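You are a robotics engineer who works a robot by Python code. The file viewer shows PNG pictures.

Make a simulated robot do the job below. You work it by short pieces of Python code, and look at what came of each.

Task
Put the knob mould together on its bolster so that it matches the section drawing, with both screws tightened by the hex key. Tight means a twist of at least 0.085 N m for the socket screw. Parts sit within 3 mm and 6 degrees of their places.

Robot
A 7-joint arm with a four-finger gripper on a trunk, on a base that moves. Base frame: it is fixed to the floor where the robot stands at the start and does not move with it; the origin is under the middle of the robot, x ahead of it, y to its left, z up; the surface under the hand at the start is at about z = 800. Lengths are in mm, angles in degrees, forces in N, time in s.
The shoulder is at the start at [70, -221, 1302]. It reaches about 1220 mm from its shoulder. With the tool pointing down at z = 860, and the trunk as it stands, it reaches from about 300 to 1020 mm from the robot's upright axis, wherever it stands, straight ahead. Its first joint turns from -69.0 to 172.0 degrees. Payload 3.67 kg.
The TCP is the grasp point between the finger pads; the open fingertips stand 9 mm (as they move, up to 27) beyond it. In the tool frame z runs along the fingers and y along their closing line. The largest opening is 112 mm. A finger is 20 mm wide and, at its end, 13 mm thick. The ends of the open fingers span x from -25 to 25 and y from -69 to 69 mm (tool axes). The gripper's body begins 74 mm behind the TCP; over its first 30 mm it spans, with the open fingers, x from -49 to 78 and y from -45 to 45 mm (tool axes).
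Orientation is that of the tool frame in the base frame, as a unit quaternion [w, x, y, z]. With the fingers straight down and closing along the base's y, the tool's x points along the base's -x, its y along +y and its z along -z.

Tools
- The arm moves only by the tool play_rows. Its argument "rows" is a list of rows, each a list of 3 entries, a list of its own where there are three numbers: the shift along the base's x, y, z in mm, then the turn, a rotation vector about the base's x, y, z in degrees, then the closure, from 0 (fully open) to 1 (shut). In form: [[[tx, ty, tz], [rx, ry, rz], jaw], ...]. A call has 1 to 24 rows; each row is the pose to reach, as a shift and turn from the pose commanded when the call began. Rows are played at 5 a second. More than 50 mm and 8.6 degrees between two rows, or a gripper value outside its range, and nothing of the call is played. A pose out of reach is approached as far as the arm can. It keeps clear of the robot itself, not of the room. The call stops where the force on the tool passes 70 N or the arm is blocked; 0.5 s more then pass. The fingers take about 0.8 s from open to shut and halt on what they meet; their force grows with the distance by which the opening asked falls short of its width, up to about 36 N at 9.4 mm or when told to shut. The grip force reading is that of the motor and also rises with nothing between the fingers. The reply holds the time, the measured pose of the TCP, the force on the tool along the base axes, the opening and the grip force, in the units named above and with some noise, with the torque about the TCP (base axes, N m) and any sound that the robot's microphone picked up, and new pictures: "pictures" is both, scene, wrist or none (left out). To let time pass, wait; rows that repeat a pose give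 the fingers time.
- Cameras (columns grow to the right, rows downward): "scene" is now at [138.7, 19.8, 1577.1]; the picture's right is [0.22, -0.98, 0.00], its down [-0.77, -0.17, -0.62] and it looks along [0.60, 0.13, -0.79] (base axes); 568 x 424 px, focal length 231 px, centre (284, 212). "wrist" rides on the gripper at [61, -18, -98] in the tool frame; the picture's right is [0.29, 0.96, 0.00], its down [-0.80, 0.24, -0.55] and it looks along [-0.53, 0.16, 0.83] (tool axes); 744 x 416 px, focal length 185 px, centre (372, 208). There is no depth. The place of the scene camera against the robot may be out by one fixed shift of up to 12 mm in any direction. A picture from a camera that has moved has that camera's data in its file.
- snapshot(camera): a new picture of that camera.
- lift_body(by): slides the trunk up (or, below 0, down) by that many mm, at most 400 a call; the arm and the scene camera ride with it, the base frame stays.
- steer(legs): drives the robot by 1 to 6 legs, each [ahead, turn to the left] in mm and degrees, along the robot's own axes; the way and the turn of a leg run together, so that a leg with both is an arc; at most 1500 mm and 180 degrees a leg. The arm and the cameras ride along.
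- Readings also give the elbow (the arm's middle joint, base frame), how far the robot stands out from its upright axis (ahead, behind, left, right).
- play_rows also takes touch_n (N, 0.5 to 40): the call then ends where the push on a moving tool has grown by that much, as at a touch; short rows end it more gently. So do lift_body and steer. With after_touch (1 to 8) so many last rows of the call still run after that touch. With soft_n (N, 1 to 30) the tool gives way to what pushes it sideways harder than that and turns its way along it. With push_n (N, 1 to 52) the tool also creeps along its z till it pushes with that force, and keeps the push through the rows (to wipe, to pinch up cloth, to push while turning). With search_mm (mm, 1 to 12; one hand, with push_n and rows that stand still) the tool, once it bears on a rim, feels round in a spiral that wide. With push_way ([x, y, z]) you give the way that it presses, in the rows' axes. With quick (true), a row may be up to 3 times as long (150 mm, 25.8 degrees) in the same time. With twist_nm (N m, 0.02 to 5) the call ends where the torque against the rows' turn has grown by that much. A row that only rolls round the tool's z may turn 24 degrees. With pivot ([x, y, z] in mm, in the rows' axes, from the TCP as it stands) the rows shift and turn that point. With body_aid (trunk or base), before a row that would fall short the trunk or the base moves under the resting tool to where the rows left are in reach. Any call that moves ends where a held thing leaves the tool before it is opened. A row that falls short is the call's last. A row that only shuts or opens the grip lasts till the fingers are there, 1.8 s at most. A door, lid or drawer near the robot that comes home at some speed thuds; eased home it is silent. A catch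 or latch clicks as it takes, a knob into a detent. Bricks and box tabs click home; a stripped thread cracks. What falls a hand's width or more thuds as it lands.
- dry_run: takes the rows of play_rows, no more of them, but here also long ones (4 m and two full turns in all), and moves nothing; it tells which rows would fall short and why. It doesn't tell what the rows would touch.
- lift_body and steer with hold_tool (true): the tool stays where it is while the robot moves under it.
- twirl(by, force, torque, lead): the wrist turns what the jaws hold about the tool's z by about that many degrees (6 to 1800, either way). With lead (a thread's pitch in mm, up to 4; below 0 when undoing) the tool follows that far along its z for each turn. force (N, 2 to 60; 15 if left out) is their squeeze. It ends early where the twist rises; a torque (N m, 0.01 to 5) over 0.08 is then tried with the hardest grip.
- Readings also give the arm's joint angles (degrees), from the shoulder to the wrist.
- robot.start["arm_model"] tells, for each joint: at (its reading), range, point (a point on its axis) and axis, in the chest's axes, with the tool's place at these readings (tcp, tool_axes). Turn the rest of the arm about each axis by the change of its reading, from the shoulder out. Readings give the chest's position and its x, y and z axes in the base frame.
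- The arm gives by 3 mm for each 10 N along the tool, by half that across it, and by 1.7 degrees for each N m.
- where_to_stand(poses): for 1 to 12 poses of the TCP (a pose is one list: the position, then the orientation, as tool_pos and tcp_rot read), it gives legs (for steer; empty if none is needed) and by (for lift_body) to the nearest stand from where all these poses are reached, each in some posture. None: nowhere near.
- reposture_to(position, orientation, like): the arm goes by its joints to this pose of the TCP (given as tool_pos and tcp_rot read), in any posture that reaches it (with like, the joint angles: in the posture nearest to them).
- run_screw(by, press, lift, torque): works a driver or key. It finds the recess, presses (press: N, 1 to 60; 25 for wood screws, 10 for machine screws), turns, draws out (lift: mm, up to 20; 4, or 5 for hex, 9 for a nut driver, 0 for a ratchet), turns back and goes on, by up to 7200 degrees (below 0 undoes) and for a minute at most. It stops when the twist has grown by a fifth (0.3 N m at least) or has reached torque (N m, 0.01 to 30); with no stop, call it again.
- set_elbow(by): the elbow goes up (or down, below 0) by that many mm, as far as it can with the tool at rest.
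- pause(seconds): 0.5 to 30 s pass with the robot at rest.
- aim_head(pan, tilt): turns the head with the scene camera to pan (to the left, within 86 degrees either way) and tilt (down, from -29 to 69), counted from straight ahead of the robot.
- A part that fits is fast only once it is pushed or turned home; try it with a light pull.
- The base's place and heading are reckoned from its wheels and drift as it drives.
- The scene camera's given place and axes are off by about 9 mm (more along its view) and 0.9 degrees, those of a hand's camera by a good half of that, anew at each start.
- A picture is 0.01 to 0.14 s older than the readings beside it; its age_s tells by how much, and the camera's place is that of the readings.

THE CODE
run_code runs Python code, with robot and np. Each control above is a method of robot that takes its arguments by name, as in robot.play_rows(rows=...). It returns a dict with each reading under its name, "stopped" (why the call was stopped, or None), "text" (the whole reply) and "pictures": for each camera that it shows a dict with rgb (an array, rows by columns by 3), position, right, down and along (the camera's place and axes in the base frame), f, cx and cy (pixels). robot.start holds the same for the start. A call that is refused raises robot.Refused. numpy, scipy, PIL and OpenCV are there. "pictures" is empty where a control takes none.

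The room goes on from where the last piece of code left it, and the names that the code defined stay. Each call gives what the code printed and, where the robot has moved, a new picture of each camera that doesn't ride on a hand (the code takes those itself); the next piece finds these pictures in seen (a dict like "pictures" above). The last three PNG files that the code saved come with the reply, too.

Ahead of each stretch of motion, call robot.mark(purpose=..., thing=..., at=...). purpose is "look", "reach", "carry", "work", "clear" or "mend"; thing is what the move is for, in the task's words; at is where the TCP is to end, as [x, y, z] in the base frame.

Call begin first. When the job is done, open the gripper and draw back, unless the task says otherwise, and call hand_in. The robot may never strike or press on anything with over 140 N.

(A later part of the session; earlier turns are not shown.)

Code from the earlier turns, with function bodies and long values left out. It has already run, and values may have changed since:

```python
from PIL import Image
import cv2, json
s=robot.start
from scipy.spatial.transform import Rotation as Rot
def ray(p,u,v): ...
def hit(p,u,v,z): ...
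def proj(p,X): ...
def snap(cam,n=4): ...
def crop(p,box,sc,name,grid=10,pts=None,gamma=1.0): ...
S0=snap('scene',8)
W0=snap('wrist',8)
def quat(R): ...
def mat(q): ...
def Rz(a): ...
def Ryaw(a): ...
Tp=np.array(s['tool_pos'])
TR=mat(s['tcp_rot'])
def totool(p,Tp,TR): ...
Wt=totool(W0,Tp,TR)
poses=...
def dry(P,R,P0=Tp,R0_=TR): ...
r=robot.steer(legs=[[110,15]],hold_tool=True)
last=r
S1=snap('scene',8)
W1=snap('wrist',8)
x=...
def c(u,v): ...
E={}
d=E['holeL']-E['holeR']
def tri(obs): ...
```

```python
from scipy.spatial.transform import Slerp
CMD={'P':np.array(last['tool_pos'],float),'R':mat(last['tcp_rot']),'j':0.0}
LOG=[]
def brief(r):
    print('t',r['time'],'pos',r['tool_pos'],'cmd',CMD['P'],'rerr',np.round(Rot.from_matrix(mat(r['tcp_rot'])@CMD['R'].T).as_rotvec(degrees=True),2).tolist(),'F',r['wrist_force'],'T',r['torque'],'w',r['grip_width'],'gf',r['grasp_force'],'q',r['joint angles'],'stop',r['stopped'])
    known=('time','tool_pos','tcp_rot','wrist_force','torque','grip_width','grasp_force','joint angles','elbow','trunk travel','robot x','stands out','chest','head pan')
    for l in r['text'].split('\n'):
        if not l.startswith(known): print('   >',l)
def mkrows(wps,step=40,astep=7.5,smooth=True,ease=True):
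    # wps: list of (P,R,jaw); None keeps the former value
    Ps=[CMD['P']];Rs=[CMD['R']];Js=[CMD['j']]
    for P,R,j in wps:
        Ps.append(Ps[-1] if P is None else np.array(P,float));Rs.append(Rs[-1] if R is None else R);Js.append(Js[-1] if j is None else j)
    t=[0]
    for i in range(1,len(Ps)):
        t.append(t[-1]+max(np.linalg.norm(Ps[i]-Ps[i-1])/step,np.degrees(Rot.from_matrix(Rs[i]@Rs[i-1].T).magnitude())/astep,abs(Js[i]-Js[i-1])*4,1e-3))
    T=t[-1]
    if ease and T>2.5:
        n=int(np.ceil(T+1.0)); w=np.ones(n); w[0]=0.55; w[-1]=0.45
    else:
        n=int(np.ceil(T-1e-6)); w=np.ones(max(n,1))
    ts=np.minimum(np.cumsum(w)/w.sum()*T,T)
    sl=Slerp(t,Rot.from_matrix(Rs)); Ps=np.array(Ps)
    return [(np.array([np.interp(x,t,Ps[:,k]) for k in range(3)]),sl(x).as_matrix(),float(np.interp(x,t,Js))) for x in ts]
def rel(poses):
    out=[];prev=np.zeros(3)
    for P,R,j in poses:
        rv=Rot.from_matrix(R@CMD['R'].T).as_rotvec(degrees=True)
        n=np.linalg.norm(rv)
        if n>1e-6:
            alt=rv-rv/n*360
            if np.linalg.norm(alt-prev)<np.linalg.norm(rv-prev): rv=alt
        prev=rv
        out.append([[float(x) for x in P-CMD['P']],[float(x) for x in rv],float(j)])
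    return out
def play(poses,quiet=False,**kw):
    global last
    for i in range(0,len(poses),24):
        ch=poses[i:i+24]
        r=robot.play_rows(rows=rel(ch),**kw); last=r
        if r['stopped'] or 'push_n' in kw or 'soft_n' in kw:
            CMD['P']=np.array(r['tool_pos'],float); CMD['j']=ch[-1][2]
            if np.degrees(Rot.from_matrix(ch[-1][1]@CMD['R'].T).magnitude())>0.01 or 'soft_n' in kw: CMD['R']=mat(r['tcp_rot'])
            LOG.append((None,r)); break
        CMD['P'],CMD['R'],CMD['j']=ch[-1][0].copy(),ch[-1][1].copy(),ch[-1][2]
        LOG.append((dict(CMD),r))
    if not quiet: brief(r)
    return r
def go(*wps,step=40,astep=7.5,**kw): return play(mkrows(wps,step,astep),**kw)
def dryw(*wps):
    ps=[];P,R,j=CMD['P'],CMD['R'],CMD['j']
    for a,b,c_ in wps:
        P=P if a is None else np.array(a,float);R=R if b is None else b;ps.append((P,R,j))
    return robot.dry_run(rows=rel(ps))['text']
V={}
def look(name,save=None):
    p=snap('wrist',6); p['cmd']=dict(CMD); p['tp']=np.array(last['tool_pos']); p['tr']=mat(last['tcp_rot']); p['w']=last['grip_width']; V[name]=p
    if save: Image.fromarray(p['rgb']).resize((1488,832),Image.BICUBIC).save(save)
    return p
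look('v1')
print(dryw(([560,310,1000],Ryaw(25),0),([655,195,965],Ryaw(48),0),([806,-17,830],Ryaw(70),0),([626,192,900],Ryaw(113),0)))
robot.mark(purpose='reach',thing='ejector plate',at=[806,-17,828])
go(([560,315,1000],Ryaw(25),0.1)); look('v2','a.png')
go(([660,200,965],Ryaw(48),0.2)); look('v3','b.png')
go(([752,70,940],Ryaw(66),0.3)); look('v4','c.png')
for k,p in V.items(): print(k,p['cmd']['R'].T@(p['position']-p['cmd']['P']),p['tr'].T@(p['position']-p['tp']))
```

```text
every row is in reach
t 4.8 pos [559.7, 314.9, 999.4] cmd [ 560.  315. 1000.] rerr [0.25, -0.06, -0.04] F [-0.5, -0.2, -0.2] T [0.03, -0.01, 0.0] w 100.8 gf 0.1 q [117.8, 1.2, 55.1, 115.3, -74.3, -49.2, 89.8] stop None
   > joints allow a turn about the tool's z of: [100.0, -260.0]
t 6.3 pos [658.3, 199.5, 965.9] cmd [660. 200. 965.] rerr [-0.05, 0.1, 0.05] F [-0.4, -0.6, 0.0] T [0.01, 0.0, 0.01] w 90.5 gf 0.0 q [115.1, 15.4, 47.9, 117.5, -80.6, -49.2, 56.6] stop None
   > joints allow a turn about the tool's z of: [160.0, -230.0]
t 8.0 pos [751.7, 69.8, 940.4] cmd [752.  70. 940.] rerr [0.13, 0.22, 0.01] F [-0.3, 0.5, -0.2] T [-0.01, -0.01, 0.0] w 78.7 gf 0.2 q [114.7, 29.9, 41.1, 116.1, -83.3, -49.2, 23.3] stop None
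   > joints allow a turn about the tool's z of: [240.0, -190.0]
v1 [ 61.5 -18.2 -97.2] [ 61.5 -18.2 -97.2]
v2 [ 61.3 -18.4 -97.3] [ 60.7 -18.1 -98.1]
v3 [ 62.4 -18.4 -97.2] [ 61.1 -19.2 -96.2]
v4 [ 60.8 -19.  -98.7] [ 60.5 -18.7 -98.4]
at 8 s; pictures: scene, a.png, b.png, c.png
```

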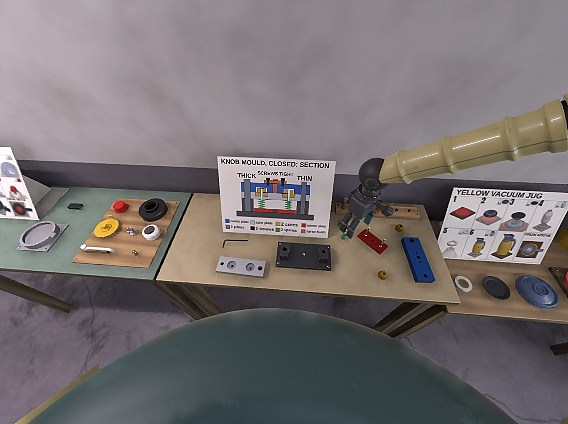

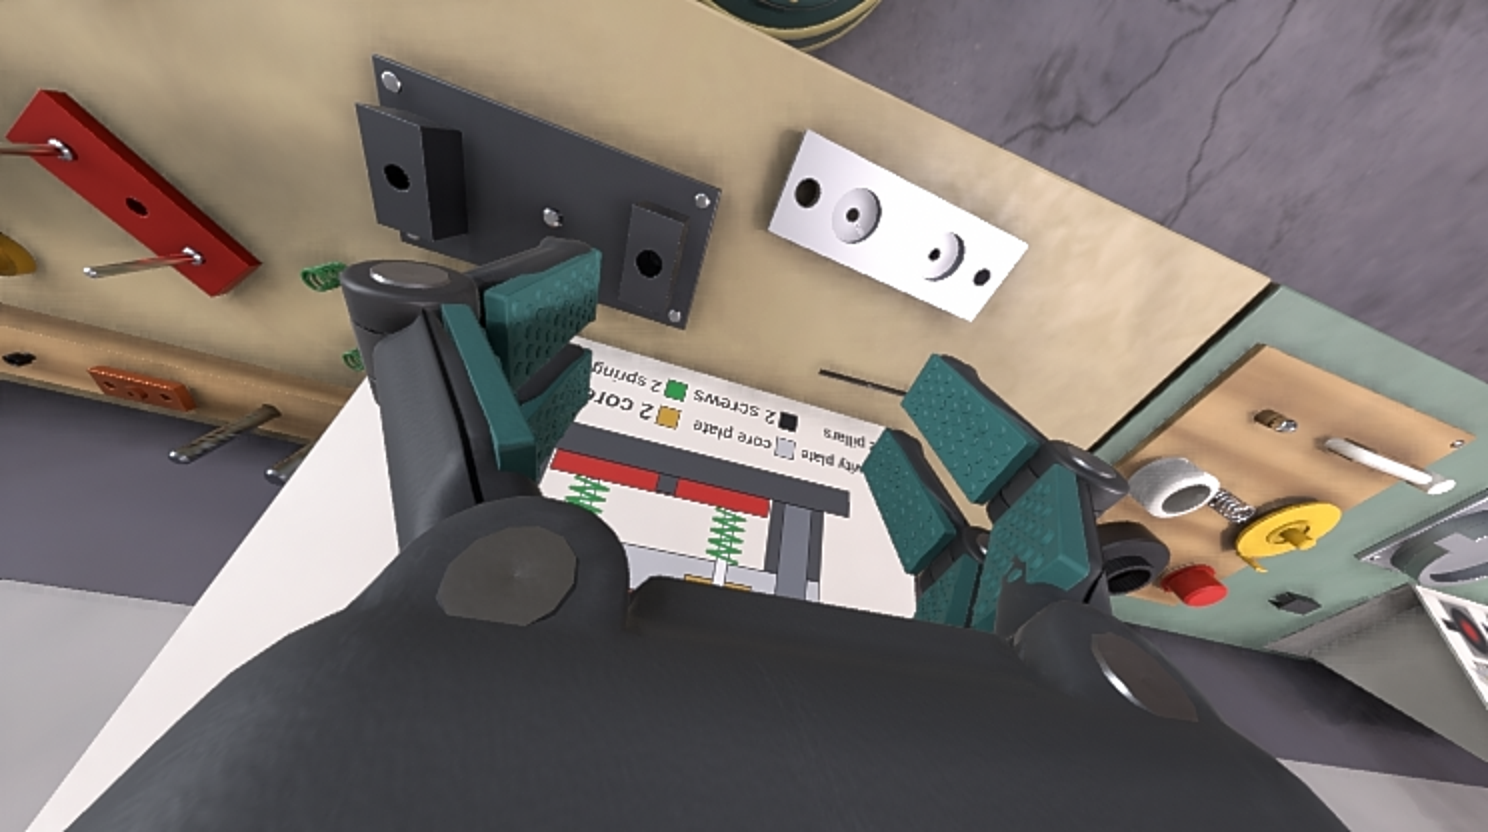

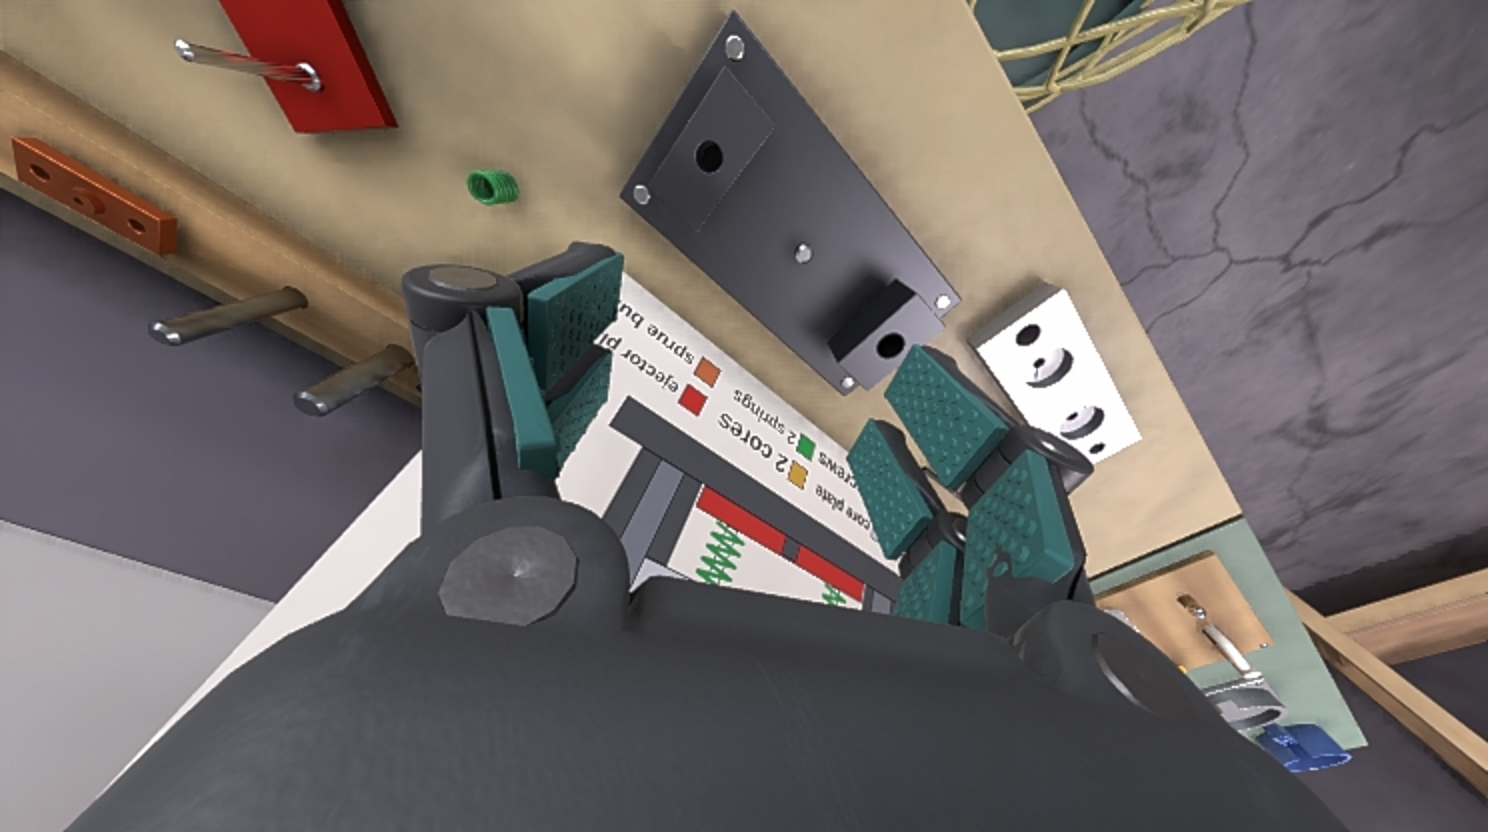

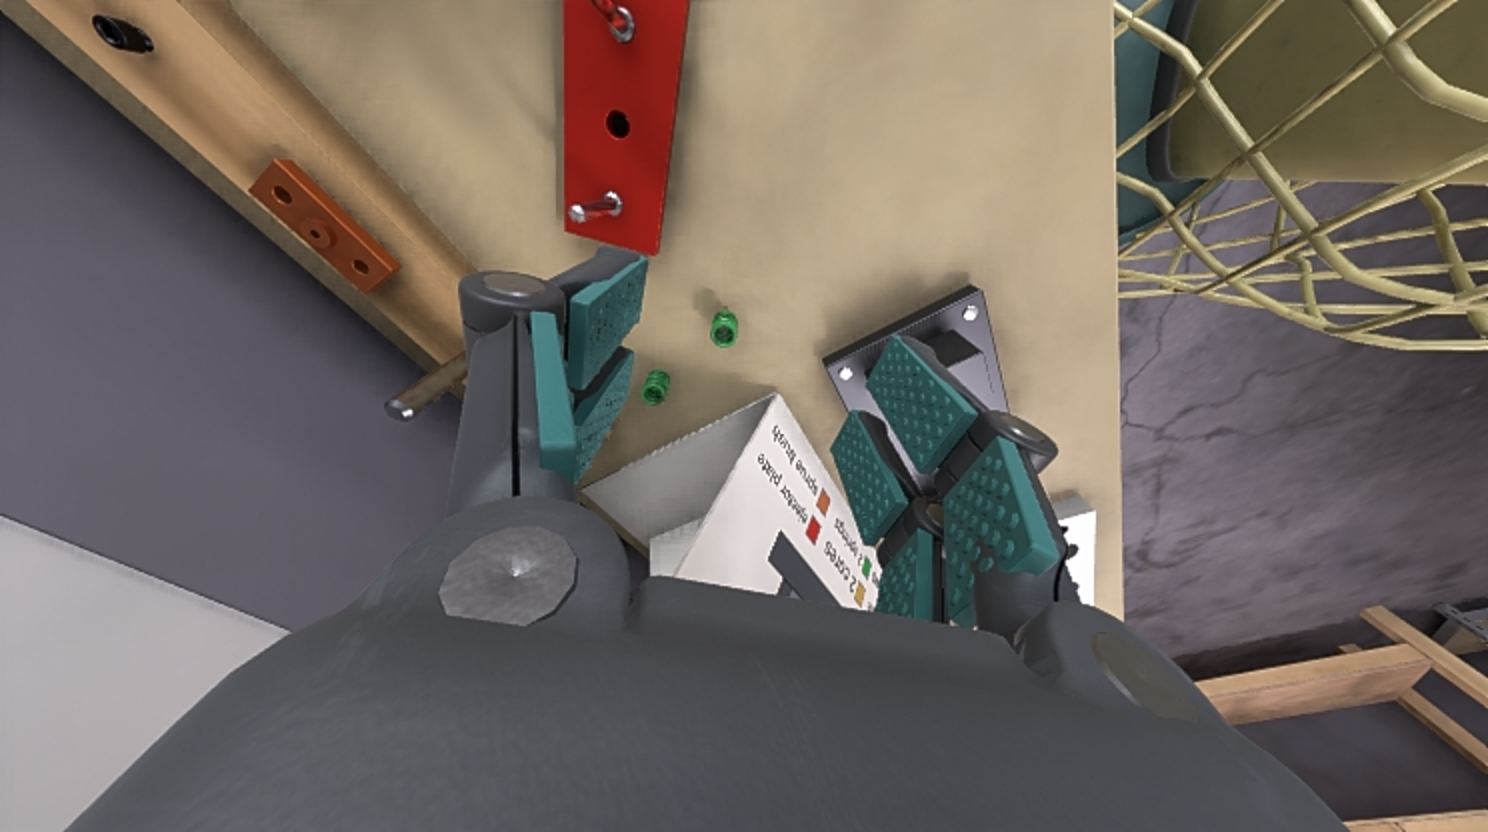

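```python
go(([803,-15,912],Ryaw(70),0.42)); look('v5','a.png')
crop(V['v2'],(170,20,370,175),7,'b.png',gamma=0.7)
crop(V['v3'],(300,0,490,205),6,'c.png',gamma=0.7)
```

```text
t 9.4 pos [803.7, -16.0, 910.6] cmd [803. -15. 912.] rerr [0.23, -0.12, -0.11] F [-0.2, 0.1, -0.3] T [-0.05, 0.0, 0.01] w 66.6 gf 0.0 q [113.8, 37.7, 37.0, 112.7, -84.6, -48.5, 9.4] stop None
   > joints allow a turn about the tool's z of: [270.0, -180.0]
at 9 s; pictures: scene, a.png, b.png, c.png
```

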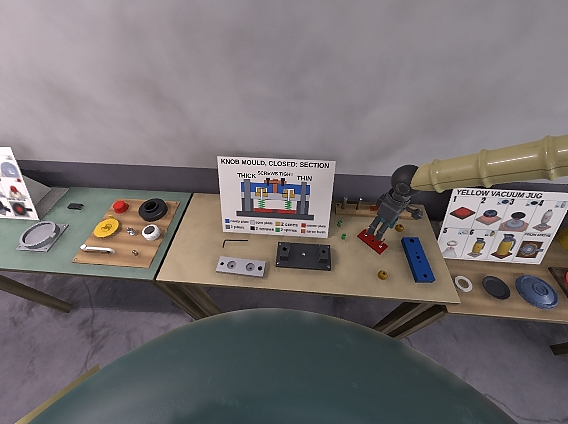

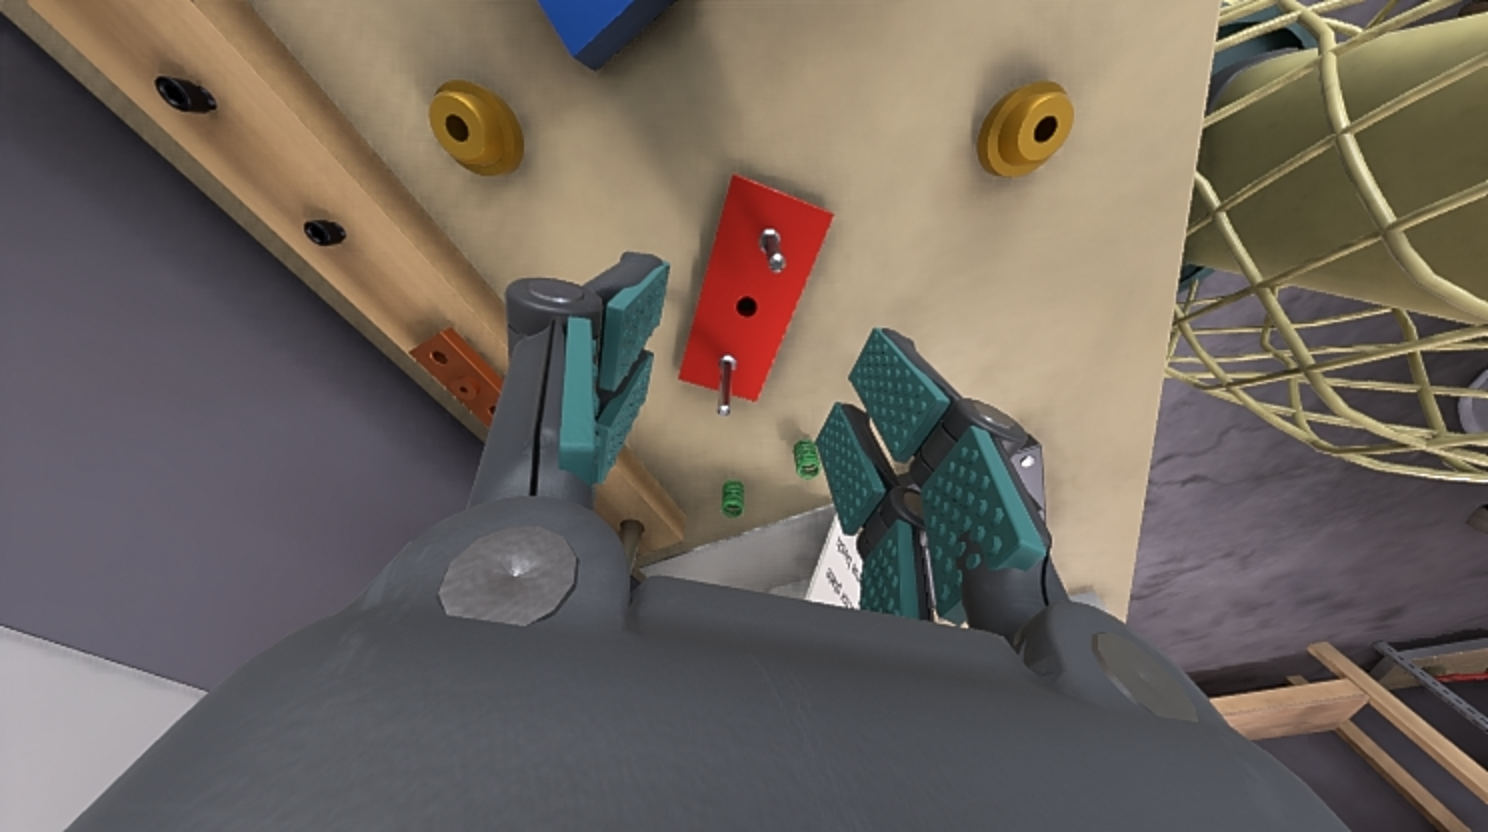

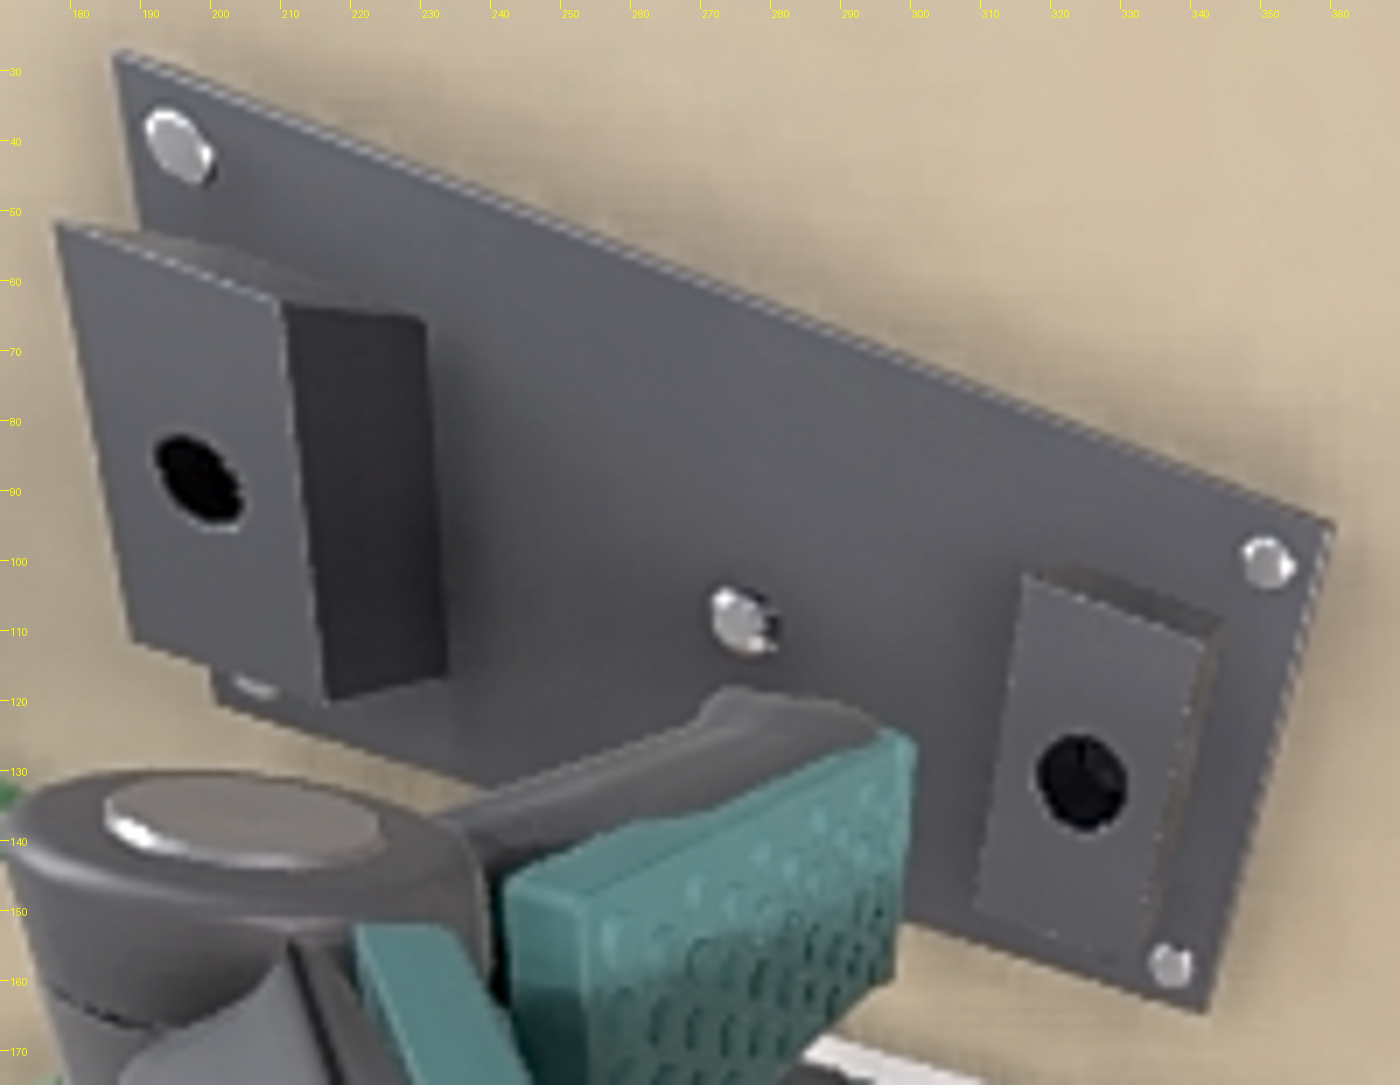

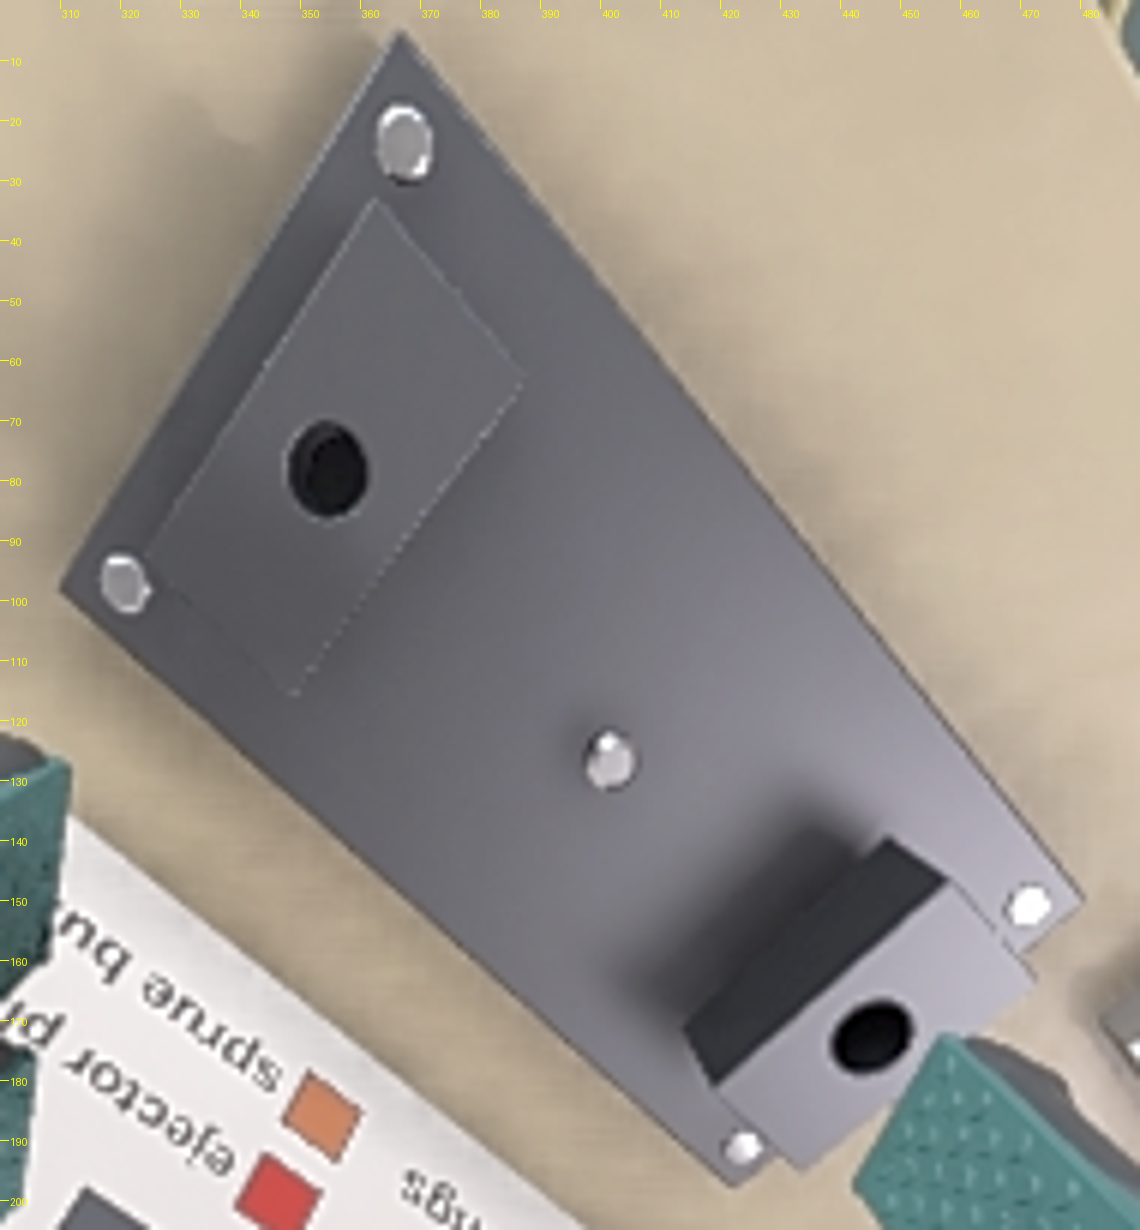

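```python
from scipy.optimize import least_squares
from scipy.ndimage import map_coordinates, gaussian_filter
A=np.array
def camR(p): 
    M=np.stack([p['right'],p['down'],p['along']],1); u,_,vt=np.linalg.svd(M); return u@vt
CN_p=np.mean([p['tr'].T@(p['position']-p['tp']) for p in V.values()],0)
CN_R=Rot.from_matrix([p['tr'].T@camR(p) for p in V.values()]).mean().as_matrix()
CN_p=A([61.0,-18.3,-97.7])
def base_pose(p):
    if 'bp' not in p:
        Rc=camR(p)@CN_R.T
        Rs=[p['tr'],Rc]; w=[1,1]
        if p.get('free',True): Rs.append(p['cmd']['R']); w.append(1)
        R=Rot.from_matrix(Rs).mean(w).as_matrix()
        Ps=[p['tp'],p['position']-R@CN_p]+([p['cmd']['P']] if p.get('free',True) else [])
        p['bp']=(np.average(Ps,0,w),R)
    return p['bp']
PAR={};PRI={}
def par(n,v,s=None):
    PAR[n]=np.atleast_1d(A(v,float)).copy(); PRI[n]=(PAR[n].copy(),np.broadcast_to(A(50. if s is None else s,float),PAR[n].shape).copy())
par('cam',[0]*6,[5,5,5,1,1,1]);par('fk',[185.2,0],[0.5,0.005])
def rv(x): return cv2.Rodrigues(np.radians(A(x,float)))[0]
def toolpose(v,P=PAR):
    t,R=base_pose(V[v])
    if '@'+v not in PAR: par('@'+v,[0]*6,[.35,.35,.35,.1,.1,.1])
    d=P['@'+v] if '@'+v in P else np.zeros(6)
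    return t+d[:3],rv(d[3:])@R
def camtool(P=PAR): return CN_p+P['cam'][:3],rv(P['cam'][3:])@CN_R
def campose(v,fr='w',P=PAR):
    c,Rc=camtool(P)
    if fr=='t': return c,Rc
    t,R=toolpose(v,P); return t+R@c,R@Rc
def pj(v,X,fr='w',P=PAR,cp=None):
    c,R=cp if cp is not None else campose(v,fr,P); d=(A(X,float)-c)@R; n=d[...,:2]/d[...,2:]
    f,k=P['fk']; n=n*(1+k*(n**2).sum(-1,keepdims=True))
    return n*f+[372,208]
def rayv(v,u,w,fr='w'):
    c,R=campose(v,fr); f,k=PAR['fk']; m=(A([u,w],float)-[372,208])/f; n=m.copy()
    for i in range(5): n=m/(1+k*(n@n))
    d=R@A([*n,1]); return c,d/np.linalg.norm(d)
def hv(v,u,w,z,fr='w',ax=2):
    c,d=rayv(v,u,w,fr); return c+d*(z-c[ax])/d[ax]
def triv(obs):
    M_=np.zeros((3,3));b=np.zeros(3)
    for v,u,w in obs:
        c,d=rayv(v,u,w);M=np.eye(3)-np.outer(d,d);M_+=M;b+=M@c
    return np.linalg.solve(M_,b)
OBS={}   # key -> dict(v,fn,fr,uv,n,s)
class Rec(dict):
    def __getitem__(s,k): s.used.add(k); return dict.__getitem__(s,k)
def res1(o,P):
    e=pj(o['v'],o['fn'](P),o['fr'],P)-o['uv']
    r=((e*o['n']).sum(-1) if o['n'] is not None else e).ravel()
    k=o.get('k',0.6); r=np.sign(r)*k*np.sqrt(np.log1p((r/k)**2))
    return r/o['s']
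def addobs(key,v,fn,uv,n=None,fr='w',s=0.5,k=None):
    toolpose(v); o=dict(v=v,fn=fn,uv=A(uv,float),n=n,fr=fr,s=s,k=k or (2.0 if n is None else 0.5))
    R=Rec(PAR);R.used=set();res1(o,R);o['dep']=R.used;OBS[key]=o
SD={}
def solve(free=None,it=8,show=False):
    names=[n for n in (free or list(PAR)) if n in PAR]
    obs=[o for o in OBS.values() if o['dep']&set(names)]
    off=np.cumsum([0]+[len(PAR[n]) for n in names]);ix={n:off[i] for i,n in enumerate(names)};N=off[-1]
    for _ in range(it):
        H=np.zeros((N,N));g=np.zeros(N)
        for n in names:
            m,s_=PRI[n];i=np.arange(len(m))+ix[n];H[i,i]+=1/s_**2;g[i]+=(PAR[n]-m)/s_**2
        for o in obs:
            def raw():
                e=pj(o['v'],o['fn'](PAR),o['fr'])-o['uv']
                return ((e*o['n']).sum(-1) if o['n'] is not None else e).ravel()
            r=raw();J=[];id_=[]
            for n in o['dep']:
                if n in ix:
                    for j in range(len(PAR[n])):
                        PAR[n][j]+=1e-4;J.append((raw()-r)/1e-4);PAR[n][j]-=1e-4;id_.append(ix[n]+j)
            w=1/(1+(r/o['k'])**2)/o['s']**2;J=A(J)
            H[np.ix_(id_,id_)]+=(J*w)@J.T;g[id_]+=J@(w*r);o['r']=r
        dx=-np.linalg.solve(H,g)
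        for n in names: PAR[n]+=dx[ix[n]:ix[n]+len(PAR[n])]
        if abs(dx).max()<5e-3: break
    C=np.sqrt(np.diag(np.linalg.inv(H)))
    for n in names: SD[n]=C[ix[n]:ix[n]+len(PAR[n])]
def show(*ns):
    for n in ns: print(n,np.round(PAR[n],2).tolist(),'+-',np.round(SD.get(n,0),2).tolist())
def pt(name,d,sc=2,s=0.6,z=None):
    ob=[(v,u/sc,w/sc) for v,(u,w) in d.items()]
    if name not in PAR: par(name,triv(ob) if z is None else hv(*ob[0],z),50 if z is None else [50,50,1])
    for v,u,w in ob: addobs((name,v),v,lambda P,n=name:P[n],[u,w],s=s)
pt('pHL',dict(v2=(649.1,263.4),v3=(891,345.7)),s=0.3)
pt('pHR',dict(v2=(397,176.9),v3=(709.3,156.7)),s=0.3)
pt('pB1',dict(v2=(391,82),v3=(735,47.5),v4=(970,313)))
pt('pB2',dict(v2=(702,200.6),v3=(943,301.7)))
pt('pB3',dict(v2=(674.5,316),v3=(847.7,382.3)))
pt('pB4',dict(v3=(641.7,194.7),v4=(845.5,373)))
pt('pC1',dict(v2=(372.5,54),v3=(733.5,10),v4=(982,291)))
pt('pC2',dict(v2=(722,189.5),v3=(962,300)))
pt('pC3',dict(v2=(685,330),v3=(844.5,396.5)))
pt('pC4',dict(v3=(619.5,196),v4=(825,365)))
pt('pPeg',dict(v2=(550.5,217.5),v3=(803,254.5)))
pt('pCPk',dict(v1=(582.5,262),v2=(807.5,192.5),v3=(1027,334.5)))
pt('pCPn',dict(v1=(739,253.5),v2=(982,277),v3=(1098,448)))
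pt('pCPa',dict(v1=(556,227),v2=(807,129),v3=(1063,289)))
pt('pCPb',dict(v1=(756,215),v2=(1029,245),v3=(1142,438)))
pt('pEh',dict(v1=(290,433),v2=(136.5,206.5),v4=(618,124),v5=(746.5,306.5)))
pt('pEA',dict(v2=(90,272),v3=(182,49),v4=(576,214),v5=(724,410)),s=1)
pt('pEB',dict(v1=(200,444),v5=(777,264)),s=1)
pt('pEc1',dict(v2=(213,296),v3=(296,132),v4=(565,231),v5=(679,379)))
pt('pSp',dict(v3=(78,202),v4=(315,234),v5=(463,390)))
pt('pSpR',dict(v2=(107,382),v3=(40,172),v4=(282,195),v5=(438.5,357)))
pt('pSpL',dict(v2=(167,396),v3=(137,226),v4=(360,266)))
pt('pCo2',dict(v1=(152,324),v5=(1045,128.5)))
pt('pSc1',dict(v4=(108,31),v5=(316,233)))
pt('pDr',dict(v3=(622,271),v4=(777,393)),s=5)
OBS.pop(('pDr','v3'));OBS.pop(('pDr','v4'));PAR.pop('pDr')
# finger pads, fully open
par('pad',[5.5,24.5,9,46,0],[1,1,0.7,3,0.3])
def padpt(sx,sy,io,tb): return lambda P:A([sx*P['pad'][io],sy*(56+P['pad'][4]),P['pad'][2]-tb*P['pad'][3]])
for k,uv in {(1,1,1,0):(478.3,183),(1,1,0,0):(460.5,208),(1,1,1,1):(532,233),(1,1,0,1):(502,262),(-1,1,0,0):(452.5,220.3),(-1,1,1,0):(438.7,240),(-1,1,0,1):(487,276.5),(-1,1,1,1):(466.5,297.5),
  (1,-1,1,0):(285.5,124),(1,-1,0,0):(284.7,160),(1,-1,1,1):(225.5,148.5),(-1,-1,0,0):(283.8,176),(-1,-1,1,0):(282.7,203)}.items():
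    addobs(('pad',k),'v1',padpt(*k),uv,fr='t',s=0.8)
solve(it=15); show(*PAR)
print({k:np.round(o['r'],1).tolist() for k,o in OBS.items() if abs(o['r']).max()>0.7})
```

```text
cam [-8.83, -1.05, 5.79, -0.07, 0.12, -0.16] +- [0.45, 0.31, 0.95, 0.13, 0.17, 0.09]
fk [184.89, -0.0] +- [0.46, 0.0]
@v2 [-0.02, 0.17, 0.05, 0.03, -0.03, 0.05] +- [0.3, 0.31, 0.32, 0.08, 0.08, 0.07]
@v3 [0.09, -0.09, -0.09, -0.02, -0.03, -0.04] +- [0.29, 0.3, 0.3, 0.08, 0.08, 0.07]
pHL [595.44, 264.69, 848.46] +- [0.53, 0.63, 1.21]
pHR [650.52, 136.08, 848.16] +- [0.47, 0.6, 1.2]
@v4 [-0.07, 0.04, 0.02, 0.02, 0.03, -0.01] +- [0.3, 0.29, 0.31, 0.09, 0.08, 0.08]
pB1 [621.74, 101.89, 814.6] +- [0.6, 0.75, 1.25]
pB2 [550.84, 267.21, 815.08] +- [0.79, 0.89, 1.97]
pB3 [624.23, 298.7, 815.21] +- [0.88, 1.09, 2.2]
pB4 [695.04, 133.42, 814.2] +- [0.66, 0.8, 1.79]
pC1 [616.65, 90.06, 812.77] +- [0.6, 0.76, 1.25]
pC2 [537.87, 272.98, 811.47] +- [0.83, 0.91, 2.01]
pC3 [629.58, 311.99, 811.19] +- [0.93, 1.18, 2.3]
pC4 [707.81, 128.23, 809.9] +- [0.68, 0.8, 1.82]
pPeg [623.76, 200.23, 819.87] +- [0.73, 0.78, 1.9]
@v1 [0.02, -0.06, 0.02, -0.03, -0.02, 0.04] +- [0.33, 0.34, 0.35, 0.09, 0.09, 0.08]
pCPk [502.22, 314.61, 815.38] +- [0.83, 0.82, 1.55]
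pCPn [453.99, 445.56, 816.95] +- [1.01, 1.0, 1.8]
pCPa [480.36, 290.96, 815.55] +- [0.84, 0.8, 1.51]
pCPb [421.39, 450.46, 816.0] +- [1.06, 0.99, 1.85]
@v5 [-0.03, -0.06, -0.01, -0.01, 0.02, -0.0] +- [0.32, 0.32, 0.33, 0.1, 0.09, 0.1]
pEh [805.29, -10.9, 807.72] +- [0.58, 0.69, 1.31]
pEA [817.78, 20.61, 859.82] +- [0.68, 0.65, 1.24]
pEB [792.57, -42.02, 858.94] +- [0.82, 0.83, 1.98]
pEc1 [848.11, 30.28, 807.16] +- [0.65, 0.67, 1.28]
pSp [952.73, 14.81, 837.71] +- [1.08, 0.66, 1.43]
pSpR [959.12, -2.19, 833.7] +- [1.07, 0.67, 1.45]
pSpL [946.53, 30.77, 832.37] +- [1.19, 0.73, 1.5]
pCo2 [682.67, -78.67, 817.46] +- [1.12, 0.8, 1.65]
pSc1 [983.35, -59.16, 832.05] +- [2.07, 0.73, 2.21]
pad [5.27, 24.21, 8.88, 45.03, 0.07] +- [0.2, 0.24, 0.69, 0.42, 0.29]
{('pSpR', 'v2'): [0.6, 1.0], ('pad', (1, 1, 1, 1)): [0.7, -0.7], ('pad', (1, 1, 0, 1)): [-0.7, 0.9], ('pad', (-1, 1, 1, 1)): [-1.6, 0.6], ('pad', (1, -1, 0, 0)): [-0.8, -0.9], ('pad', (1, -1, 1, 1)): [1.4, 1.2], ('pad', (-1, -1, 1, 0)): [-0.6, -0.8]}
at 9 s; pictures: none, as the robot has not moved
```

```python
for v,uv in dict(v1=(921,416),v2=(902,402),v3=(884,393),v4=(866,385),v5=(849,377)).items():
    print(v,V[v]['w'],hv(v,uv[0]/2,uv[1]/2,V[v]['w']/2,'t',1))
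print('pivot',hv('v5',516/2,572/2,26,'t',0))
for v,uv in dict(v1=(340,271),v2=(410,274),v3=(463,279),v4=(513,286),v5=(555,293)).items(): print(hv(v,uv[0]/2,uv[1]/2,25.5,'t',0))
def fimg(v):
    p=V[v]
    if 'fi' not in p: p['fi']=gaussian_filter(p['rgb'].astype(float),(0.5,0.5,0))
    return p['fi']
def samp(v,uv):
    I=fimg(v); return np.stack([map_coordinates(I[...,k],[uv[...,1]-.5,uv[...,0]-.5],order=1,mode='nearest') for k in range(3)],-1)
def tipz(w): return 27.0-(55-np.sqrt(55**2-(w/2-15.3)**2))
def gmask(v):
    p=V[v];w=p['w'];m=np.zeros((416,744),np.uint8);tz=tipz(w)
    cv2.fillPoly(m,[(A([(50,832),(230,660),(350,595),(410,535),(470,500),(540,492),(600,520),(635,570),(1010,625),(1060,595),(1130,625),(1210,725),(1370,832)])/2).astype(np.int32)],1)
    for sy in(1,-1):
        for sx in(1,-1):
            xs=[sx*5,sx*25.5]
            for yz in ([(w/2,tz),(w/2+14,tz),(w/2,tz-47),(w/2+16,tz-47)],[(w/2+4,tz-46),(w/2+13,tz-39),(w/2+20,tz-46),(w/2+20,tz-54),(17,-85),(37,-95)]):
                q=pj(v,[[x,sy*y,z] for x in xs for y,z in yz],'t')
                cv2.fillConvexPoly(m,cv2.convexHull(np.round(q-.5).astype(np.int32)),1)
    return cv2.dilate(m,np.ones((5,5),np.uint8))
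CUR={}
def meas(key,v,curve,ts,fr='w',rad=2.0,thr=6,s=0.6,mask=True,excl=None):
    CUR[key]=(v,curve,ts,fr,thr,s,mask,excl)
    ts=A(ts,float);X=curve(PAR,ts);uv=pj(v,X,fr);tg=pj(v,curve(PAR,ts+1e-4),fr)-uv;tg/=np.linalg.norm(tg,axis=1)[:,None];n=np.stack([-tg[:,1],tg[:,0]],1)
    o=np.arange(-rad-1,rad+1.01,0.125);pr=samp(v,uv[:,None]+n[:,None]*o[None,:,None])
    g=np.linalg.norm(pr[:,8:]-pr[:,:-8],axis=2);og=o[4:-4]
    ok=(uv[:,0]>3)&(uv[:,0]<741)&(uv[:,1]>3)&(uv[:,1]<413);d=np.zeros(len(ts))
    if mask:
        if 'gm' not in V[v]: V[v]['gm']=gmask(v)
        ok&=V[v]['gm'][uv[:,1].clip(0,415).astype(int),uv[:,0].clip(0,743).astype(int)]==0
    if excl is not None: ok&=~excl(uv)
    for i in range(len(ts)):
        k=g[i].argmax()
        if k<2 or k>len(og)-3 or g[i,k]<thr: ok[i]=False;continue
        a=k;b=k
        while a>0 and g[i,a-1]>0.7*g[i,k] and k-a<8:a-=1
        while b<len(og)-1 and g[i,b+1]>0.7*g[i,k] and b-k<8:b+=1
        ww=g[i,a:b+1]-0.7*g[i,k];d[i]=ww@og[a:b+1]/ww.sum()
    if ok.sum()<2: OBS.pop(key,None);return
    addobs(key,v,lambda P,t=ts[ok]:curve(P,t),(uv+n*d[:,None])[ok],n[ok],fr,s)
def remeas(keys,rad=1.5):
    for k in keys:
        v,curve,ts,fr,thr,s,mask,excl=CUR[k];meas(k,v,curve,ts,fr,rad,thr,s,mask,excl)
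def place(P,n,X):
    q=P[n]
    R=Rz2(q[3]) if len(q)==4 else rv([q[4],q[5],0])@Rz2(q[3])
    return X@R.T+q[:3]
def Rz2(a):
    c_,s_=np.cos(np.radians(a)),np.sin(np.radians(a));return A([[c_,-s_,0],[s_,c_,0],[0,0,1]])
def circ(n,f):   # f(P)->(x,y,z,r) local; t in degrees
    def cv(P,t):
        x,y,z,r=f(P);a=np.radians(t);return place(P,n,np.stack([x+r*np.cos(a),y+r*np.sin(a),z+0*a],1))
    return cv
def rect(n,f):   # f(P)->(x,y,z,hx,hy); t 0..4: +x side,+y side,-x side,-y side
    def cv(P,t):
        x,y,z,hx,hy=f(P);return place(P,n,np.stack([x+hx*np.interp(t,range(5),[1,1,-1,-1,1]),y+hy*np.interp(t,range(5),[-1,1,1,-1,-1]),z+0*t],1))
    return cv
def seg(n,f):
    def cv(P,t):
        a,b=f(P);return place(P,n,A(a,float)+np.outer(t,A(b,float)-A(a,float)))
    return cv
def sides(ss,n=14): return np.concatenate([np.linspace(i+.07,i+.93,n) for i in ss])
FULL=np.arange(0,360,15.)
def over(v,box,sc,name,keys=None,gamma=0.75,extra=None):
    pts=[]
    for k,o in OBS.items():
        if o['v']==v and (keys is None or k in keys): pts+=list(np.atleast_2d(pj(v,o['fn'](PAR),o['fr'])))
    if extra is not None: pts+=list(extra)
    crop(V[v],box,sc,name,pts=pts,gamma=gamma)
def rms(keys=None): print({k:(len(o['r']),round(float(np.median(o['r'])),2),round(float(np.sqrt(np.mean(o['r']**2))),2)) for k,o in OBS.items() if 'r' in o and o['n'] is not None and (keys is None or k in keys)})
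# bolster: local +x points to the thick (left) end, +y to the robot
par('bol',[623,200.4,800,113.2]);par('bolD',[100,50,12,48,70,8.5,6.5],[2,2,.3,2,1,1,1])
par('ej',[805.3,-10.9,800,68]);par('ejD',[52,22,8,5],[3,3,.3,1])
for v,ss in dict(v2=[0,1,2,3],v3=[0,1,2,3],v4=[1,3]).items():
    meas(('bolR',v),v,rect('bol',lambda P:(0,0,P['bolD'][2],P['bolD'][0],P['bolD'][1])),sides(ss),rad=2.5)
for v in('v2','v3'):
    meas(('bolK',v),v,circ('bol',lambda P:(P['bolD'][4],0,P['bolD'][3],P['bolD'][5])),FULL)
    meas(('bolN',v),v,circ('bol',lambda P:(-P['bolD'][4],0,P['bolD'][3],P['bolD'][6])),FULL)
for v,ss in dict(v2=[0,2,3],v3=[0,3],v4=[0,3],v5=[0,1,2,3]).items():
    meas(('ejR',v),v,rect('ej',lambda P:(0,0,P['ejD'][2],P['ejD'][0],P['ejD'][1])),sides(ss),rad=4,thr=20)
for v in('v2','v3','v4'):
    meas(('ejRb',v),v,rect('ej',lambda P:(0,0,0,P['ejD'][0],P['ejD'][1])),sides([1]),rad=4,thr=20)
for v in('v2','v4','v5'):
    meas(('ejH',v),v,circ('ej',lambda P:(0,0,P['ejD'][2],P['ejD'][3])),FULL)
solve();remeas(list(CUR),2);solve();remeas(list(CUR),1.2);solve()
show('cam','fk','bol','bolD','ej','ejD','pad','pPeg','pEA','pEB');rms()
over('v5',(320,75,430,215),7,'a.png');over('v3',(300,0,490,205),5,'b.png')
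crop(V['v4'],(20,0,210,160),7,'c.png',gamma=0.6)
```

```text
v1 111.9 [ 4.9 56.   9.1]
v2 100.8 [ 5.8 50.4 14. ]
v3 90.5 [ 5.4 45.2 18. ]
v4 78.7 [ 5.3 39.4 20.8]
v5 66.6 [ 5.6 33.3 22.9]
pivot [ 26.  -27.5 -76.9]
[ 25.5 -68.2 -39.4]
[ 25.5 -63.  -34.4]
[ 25.5 -57.7 -30.9]
[ 25.5 -51.6 -28.1]
[ 25.5 -45.7 -26.1]
cam [-8.86, -1.11, 5.72, -0.11, 0.16, -0.13] +- [0.39, 0.26, 0.94, 0.09, 0.12, 0.08]
fk [184.98, -0.0] +- [0.43, 0.0]
bol [622.81, 200.64, 800.31, 113.08] +- [0.38, 0.49, 1.09, 0.1]
bolD [99.56, 49.97, 12.0, 47.82, 70.03, 7.98, 5.99] +- [0.25, 0.17, 0.3, 0.59, 0.18, 0.12, 0.09]
ej [805.13, -10.62, 798.81, 68.35] +- [0.38, 0.51, 1.04, 0.17]
ejD [54.11, 24.96, 8.57, 5.2] +- [0.16, 0.1, 0.23, 0.08]
pad [5.27, 24.22, 8.88, 45.07, 0.07] +- [0.2, 0.23, 0.69, 0.42, 0.29]
pPeg [623.51, 200.26, 819.47] +- [0.68, 0.7, 1.89]
pEA [817.6, 20.47, 859.79] +- [0.65, 0.61, 1.17]
pEB [792.44, -42.03, 858.7] +- [0.81, 0.82, 1.91]
{('bolR', 'v2'): (35, -0.1, 0.62), ('bolR', 'v3'): (46, 0.02, 0.35), ('bolR', 'v4'): (8, 0.03, 0.73), ('bolK', 'v2'): (24, 0.14, 0.23), ('bolN', 'v2'): (24, 0.08, 0.2), ('bolK', 'v3'): (20, -0.08, 0.14), ('bolN', 'v3'): (24, -0.05, 0.21), ('ejR', 'v2'): (29, -0.01, 0.24), ('ejR', 'v3'): (20, -0.15, 0.47), ('ejR', 'v4'): (14, 0.01, 0.17), ('ejR', 'v5'): (53, 0.11, 0.26), ('ejRb', 'v2'): (14, -0.21, 0.23), ('ejRb', 'v3'): (6, -0.22, 0.25), ('ejRb', 'v4'): (14, -0.05, 0.35), ('ejH', 'v2'): (24, 0.15, 0.41), ('ejH', 'v4'): (24, -0.04, 0.24), ('ejH', 'v5'): (24, -0.04, 0.16)}
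at 9 s; pictures: a.png, b.png, c.png
```

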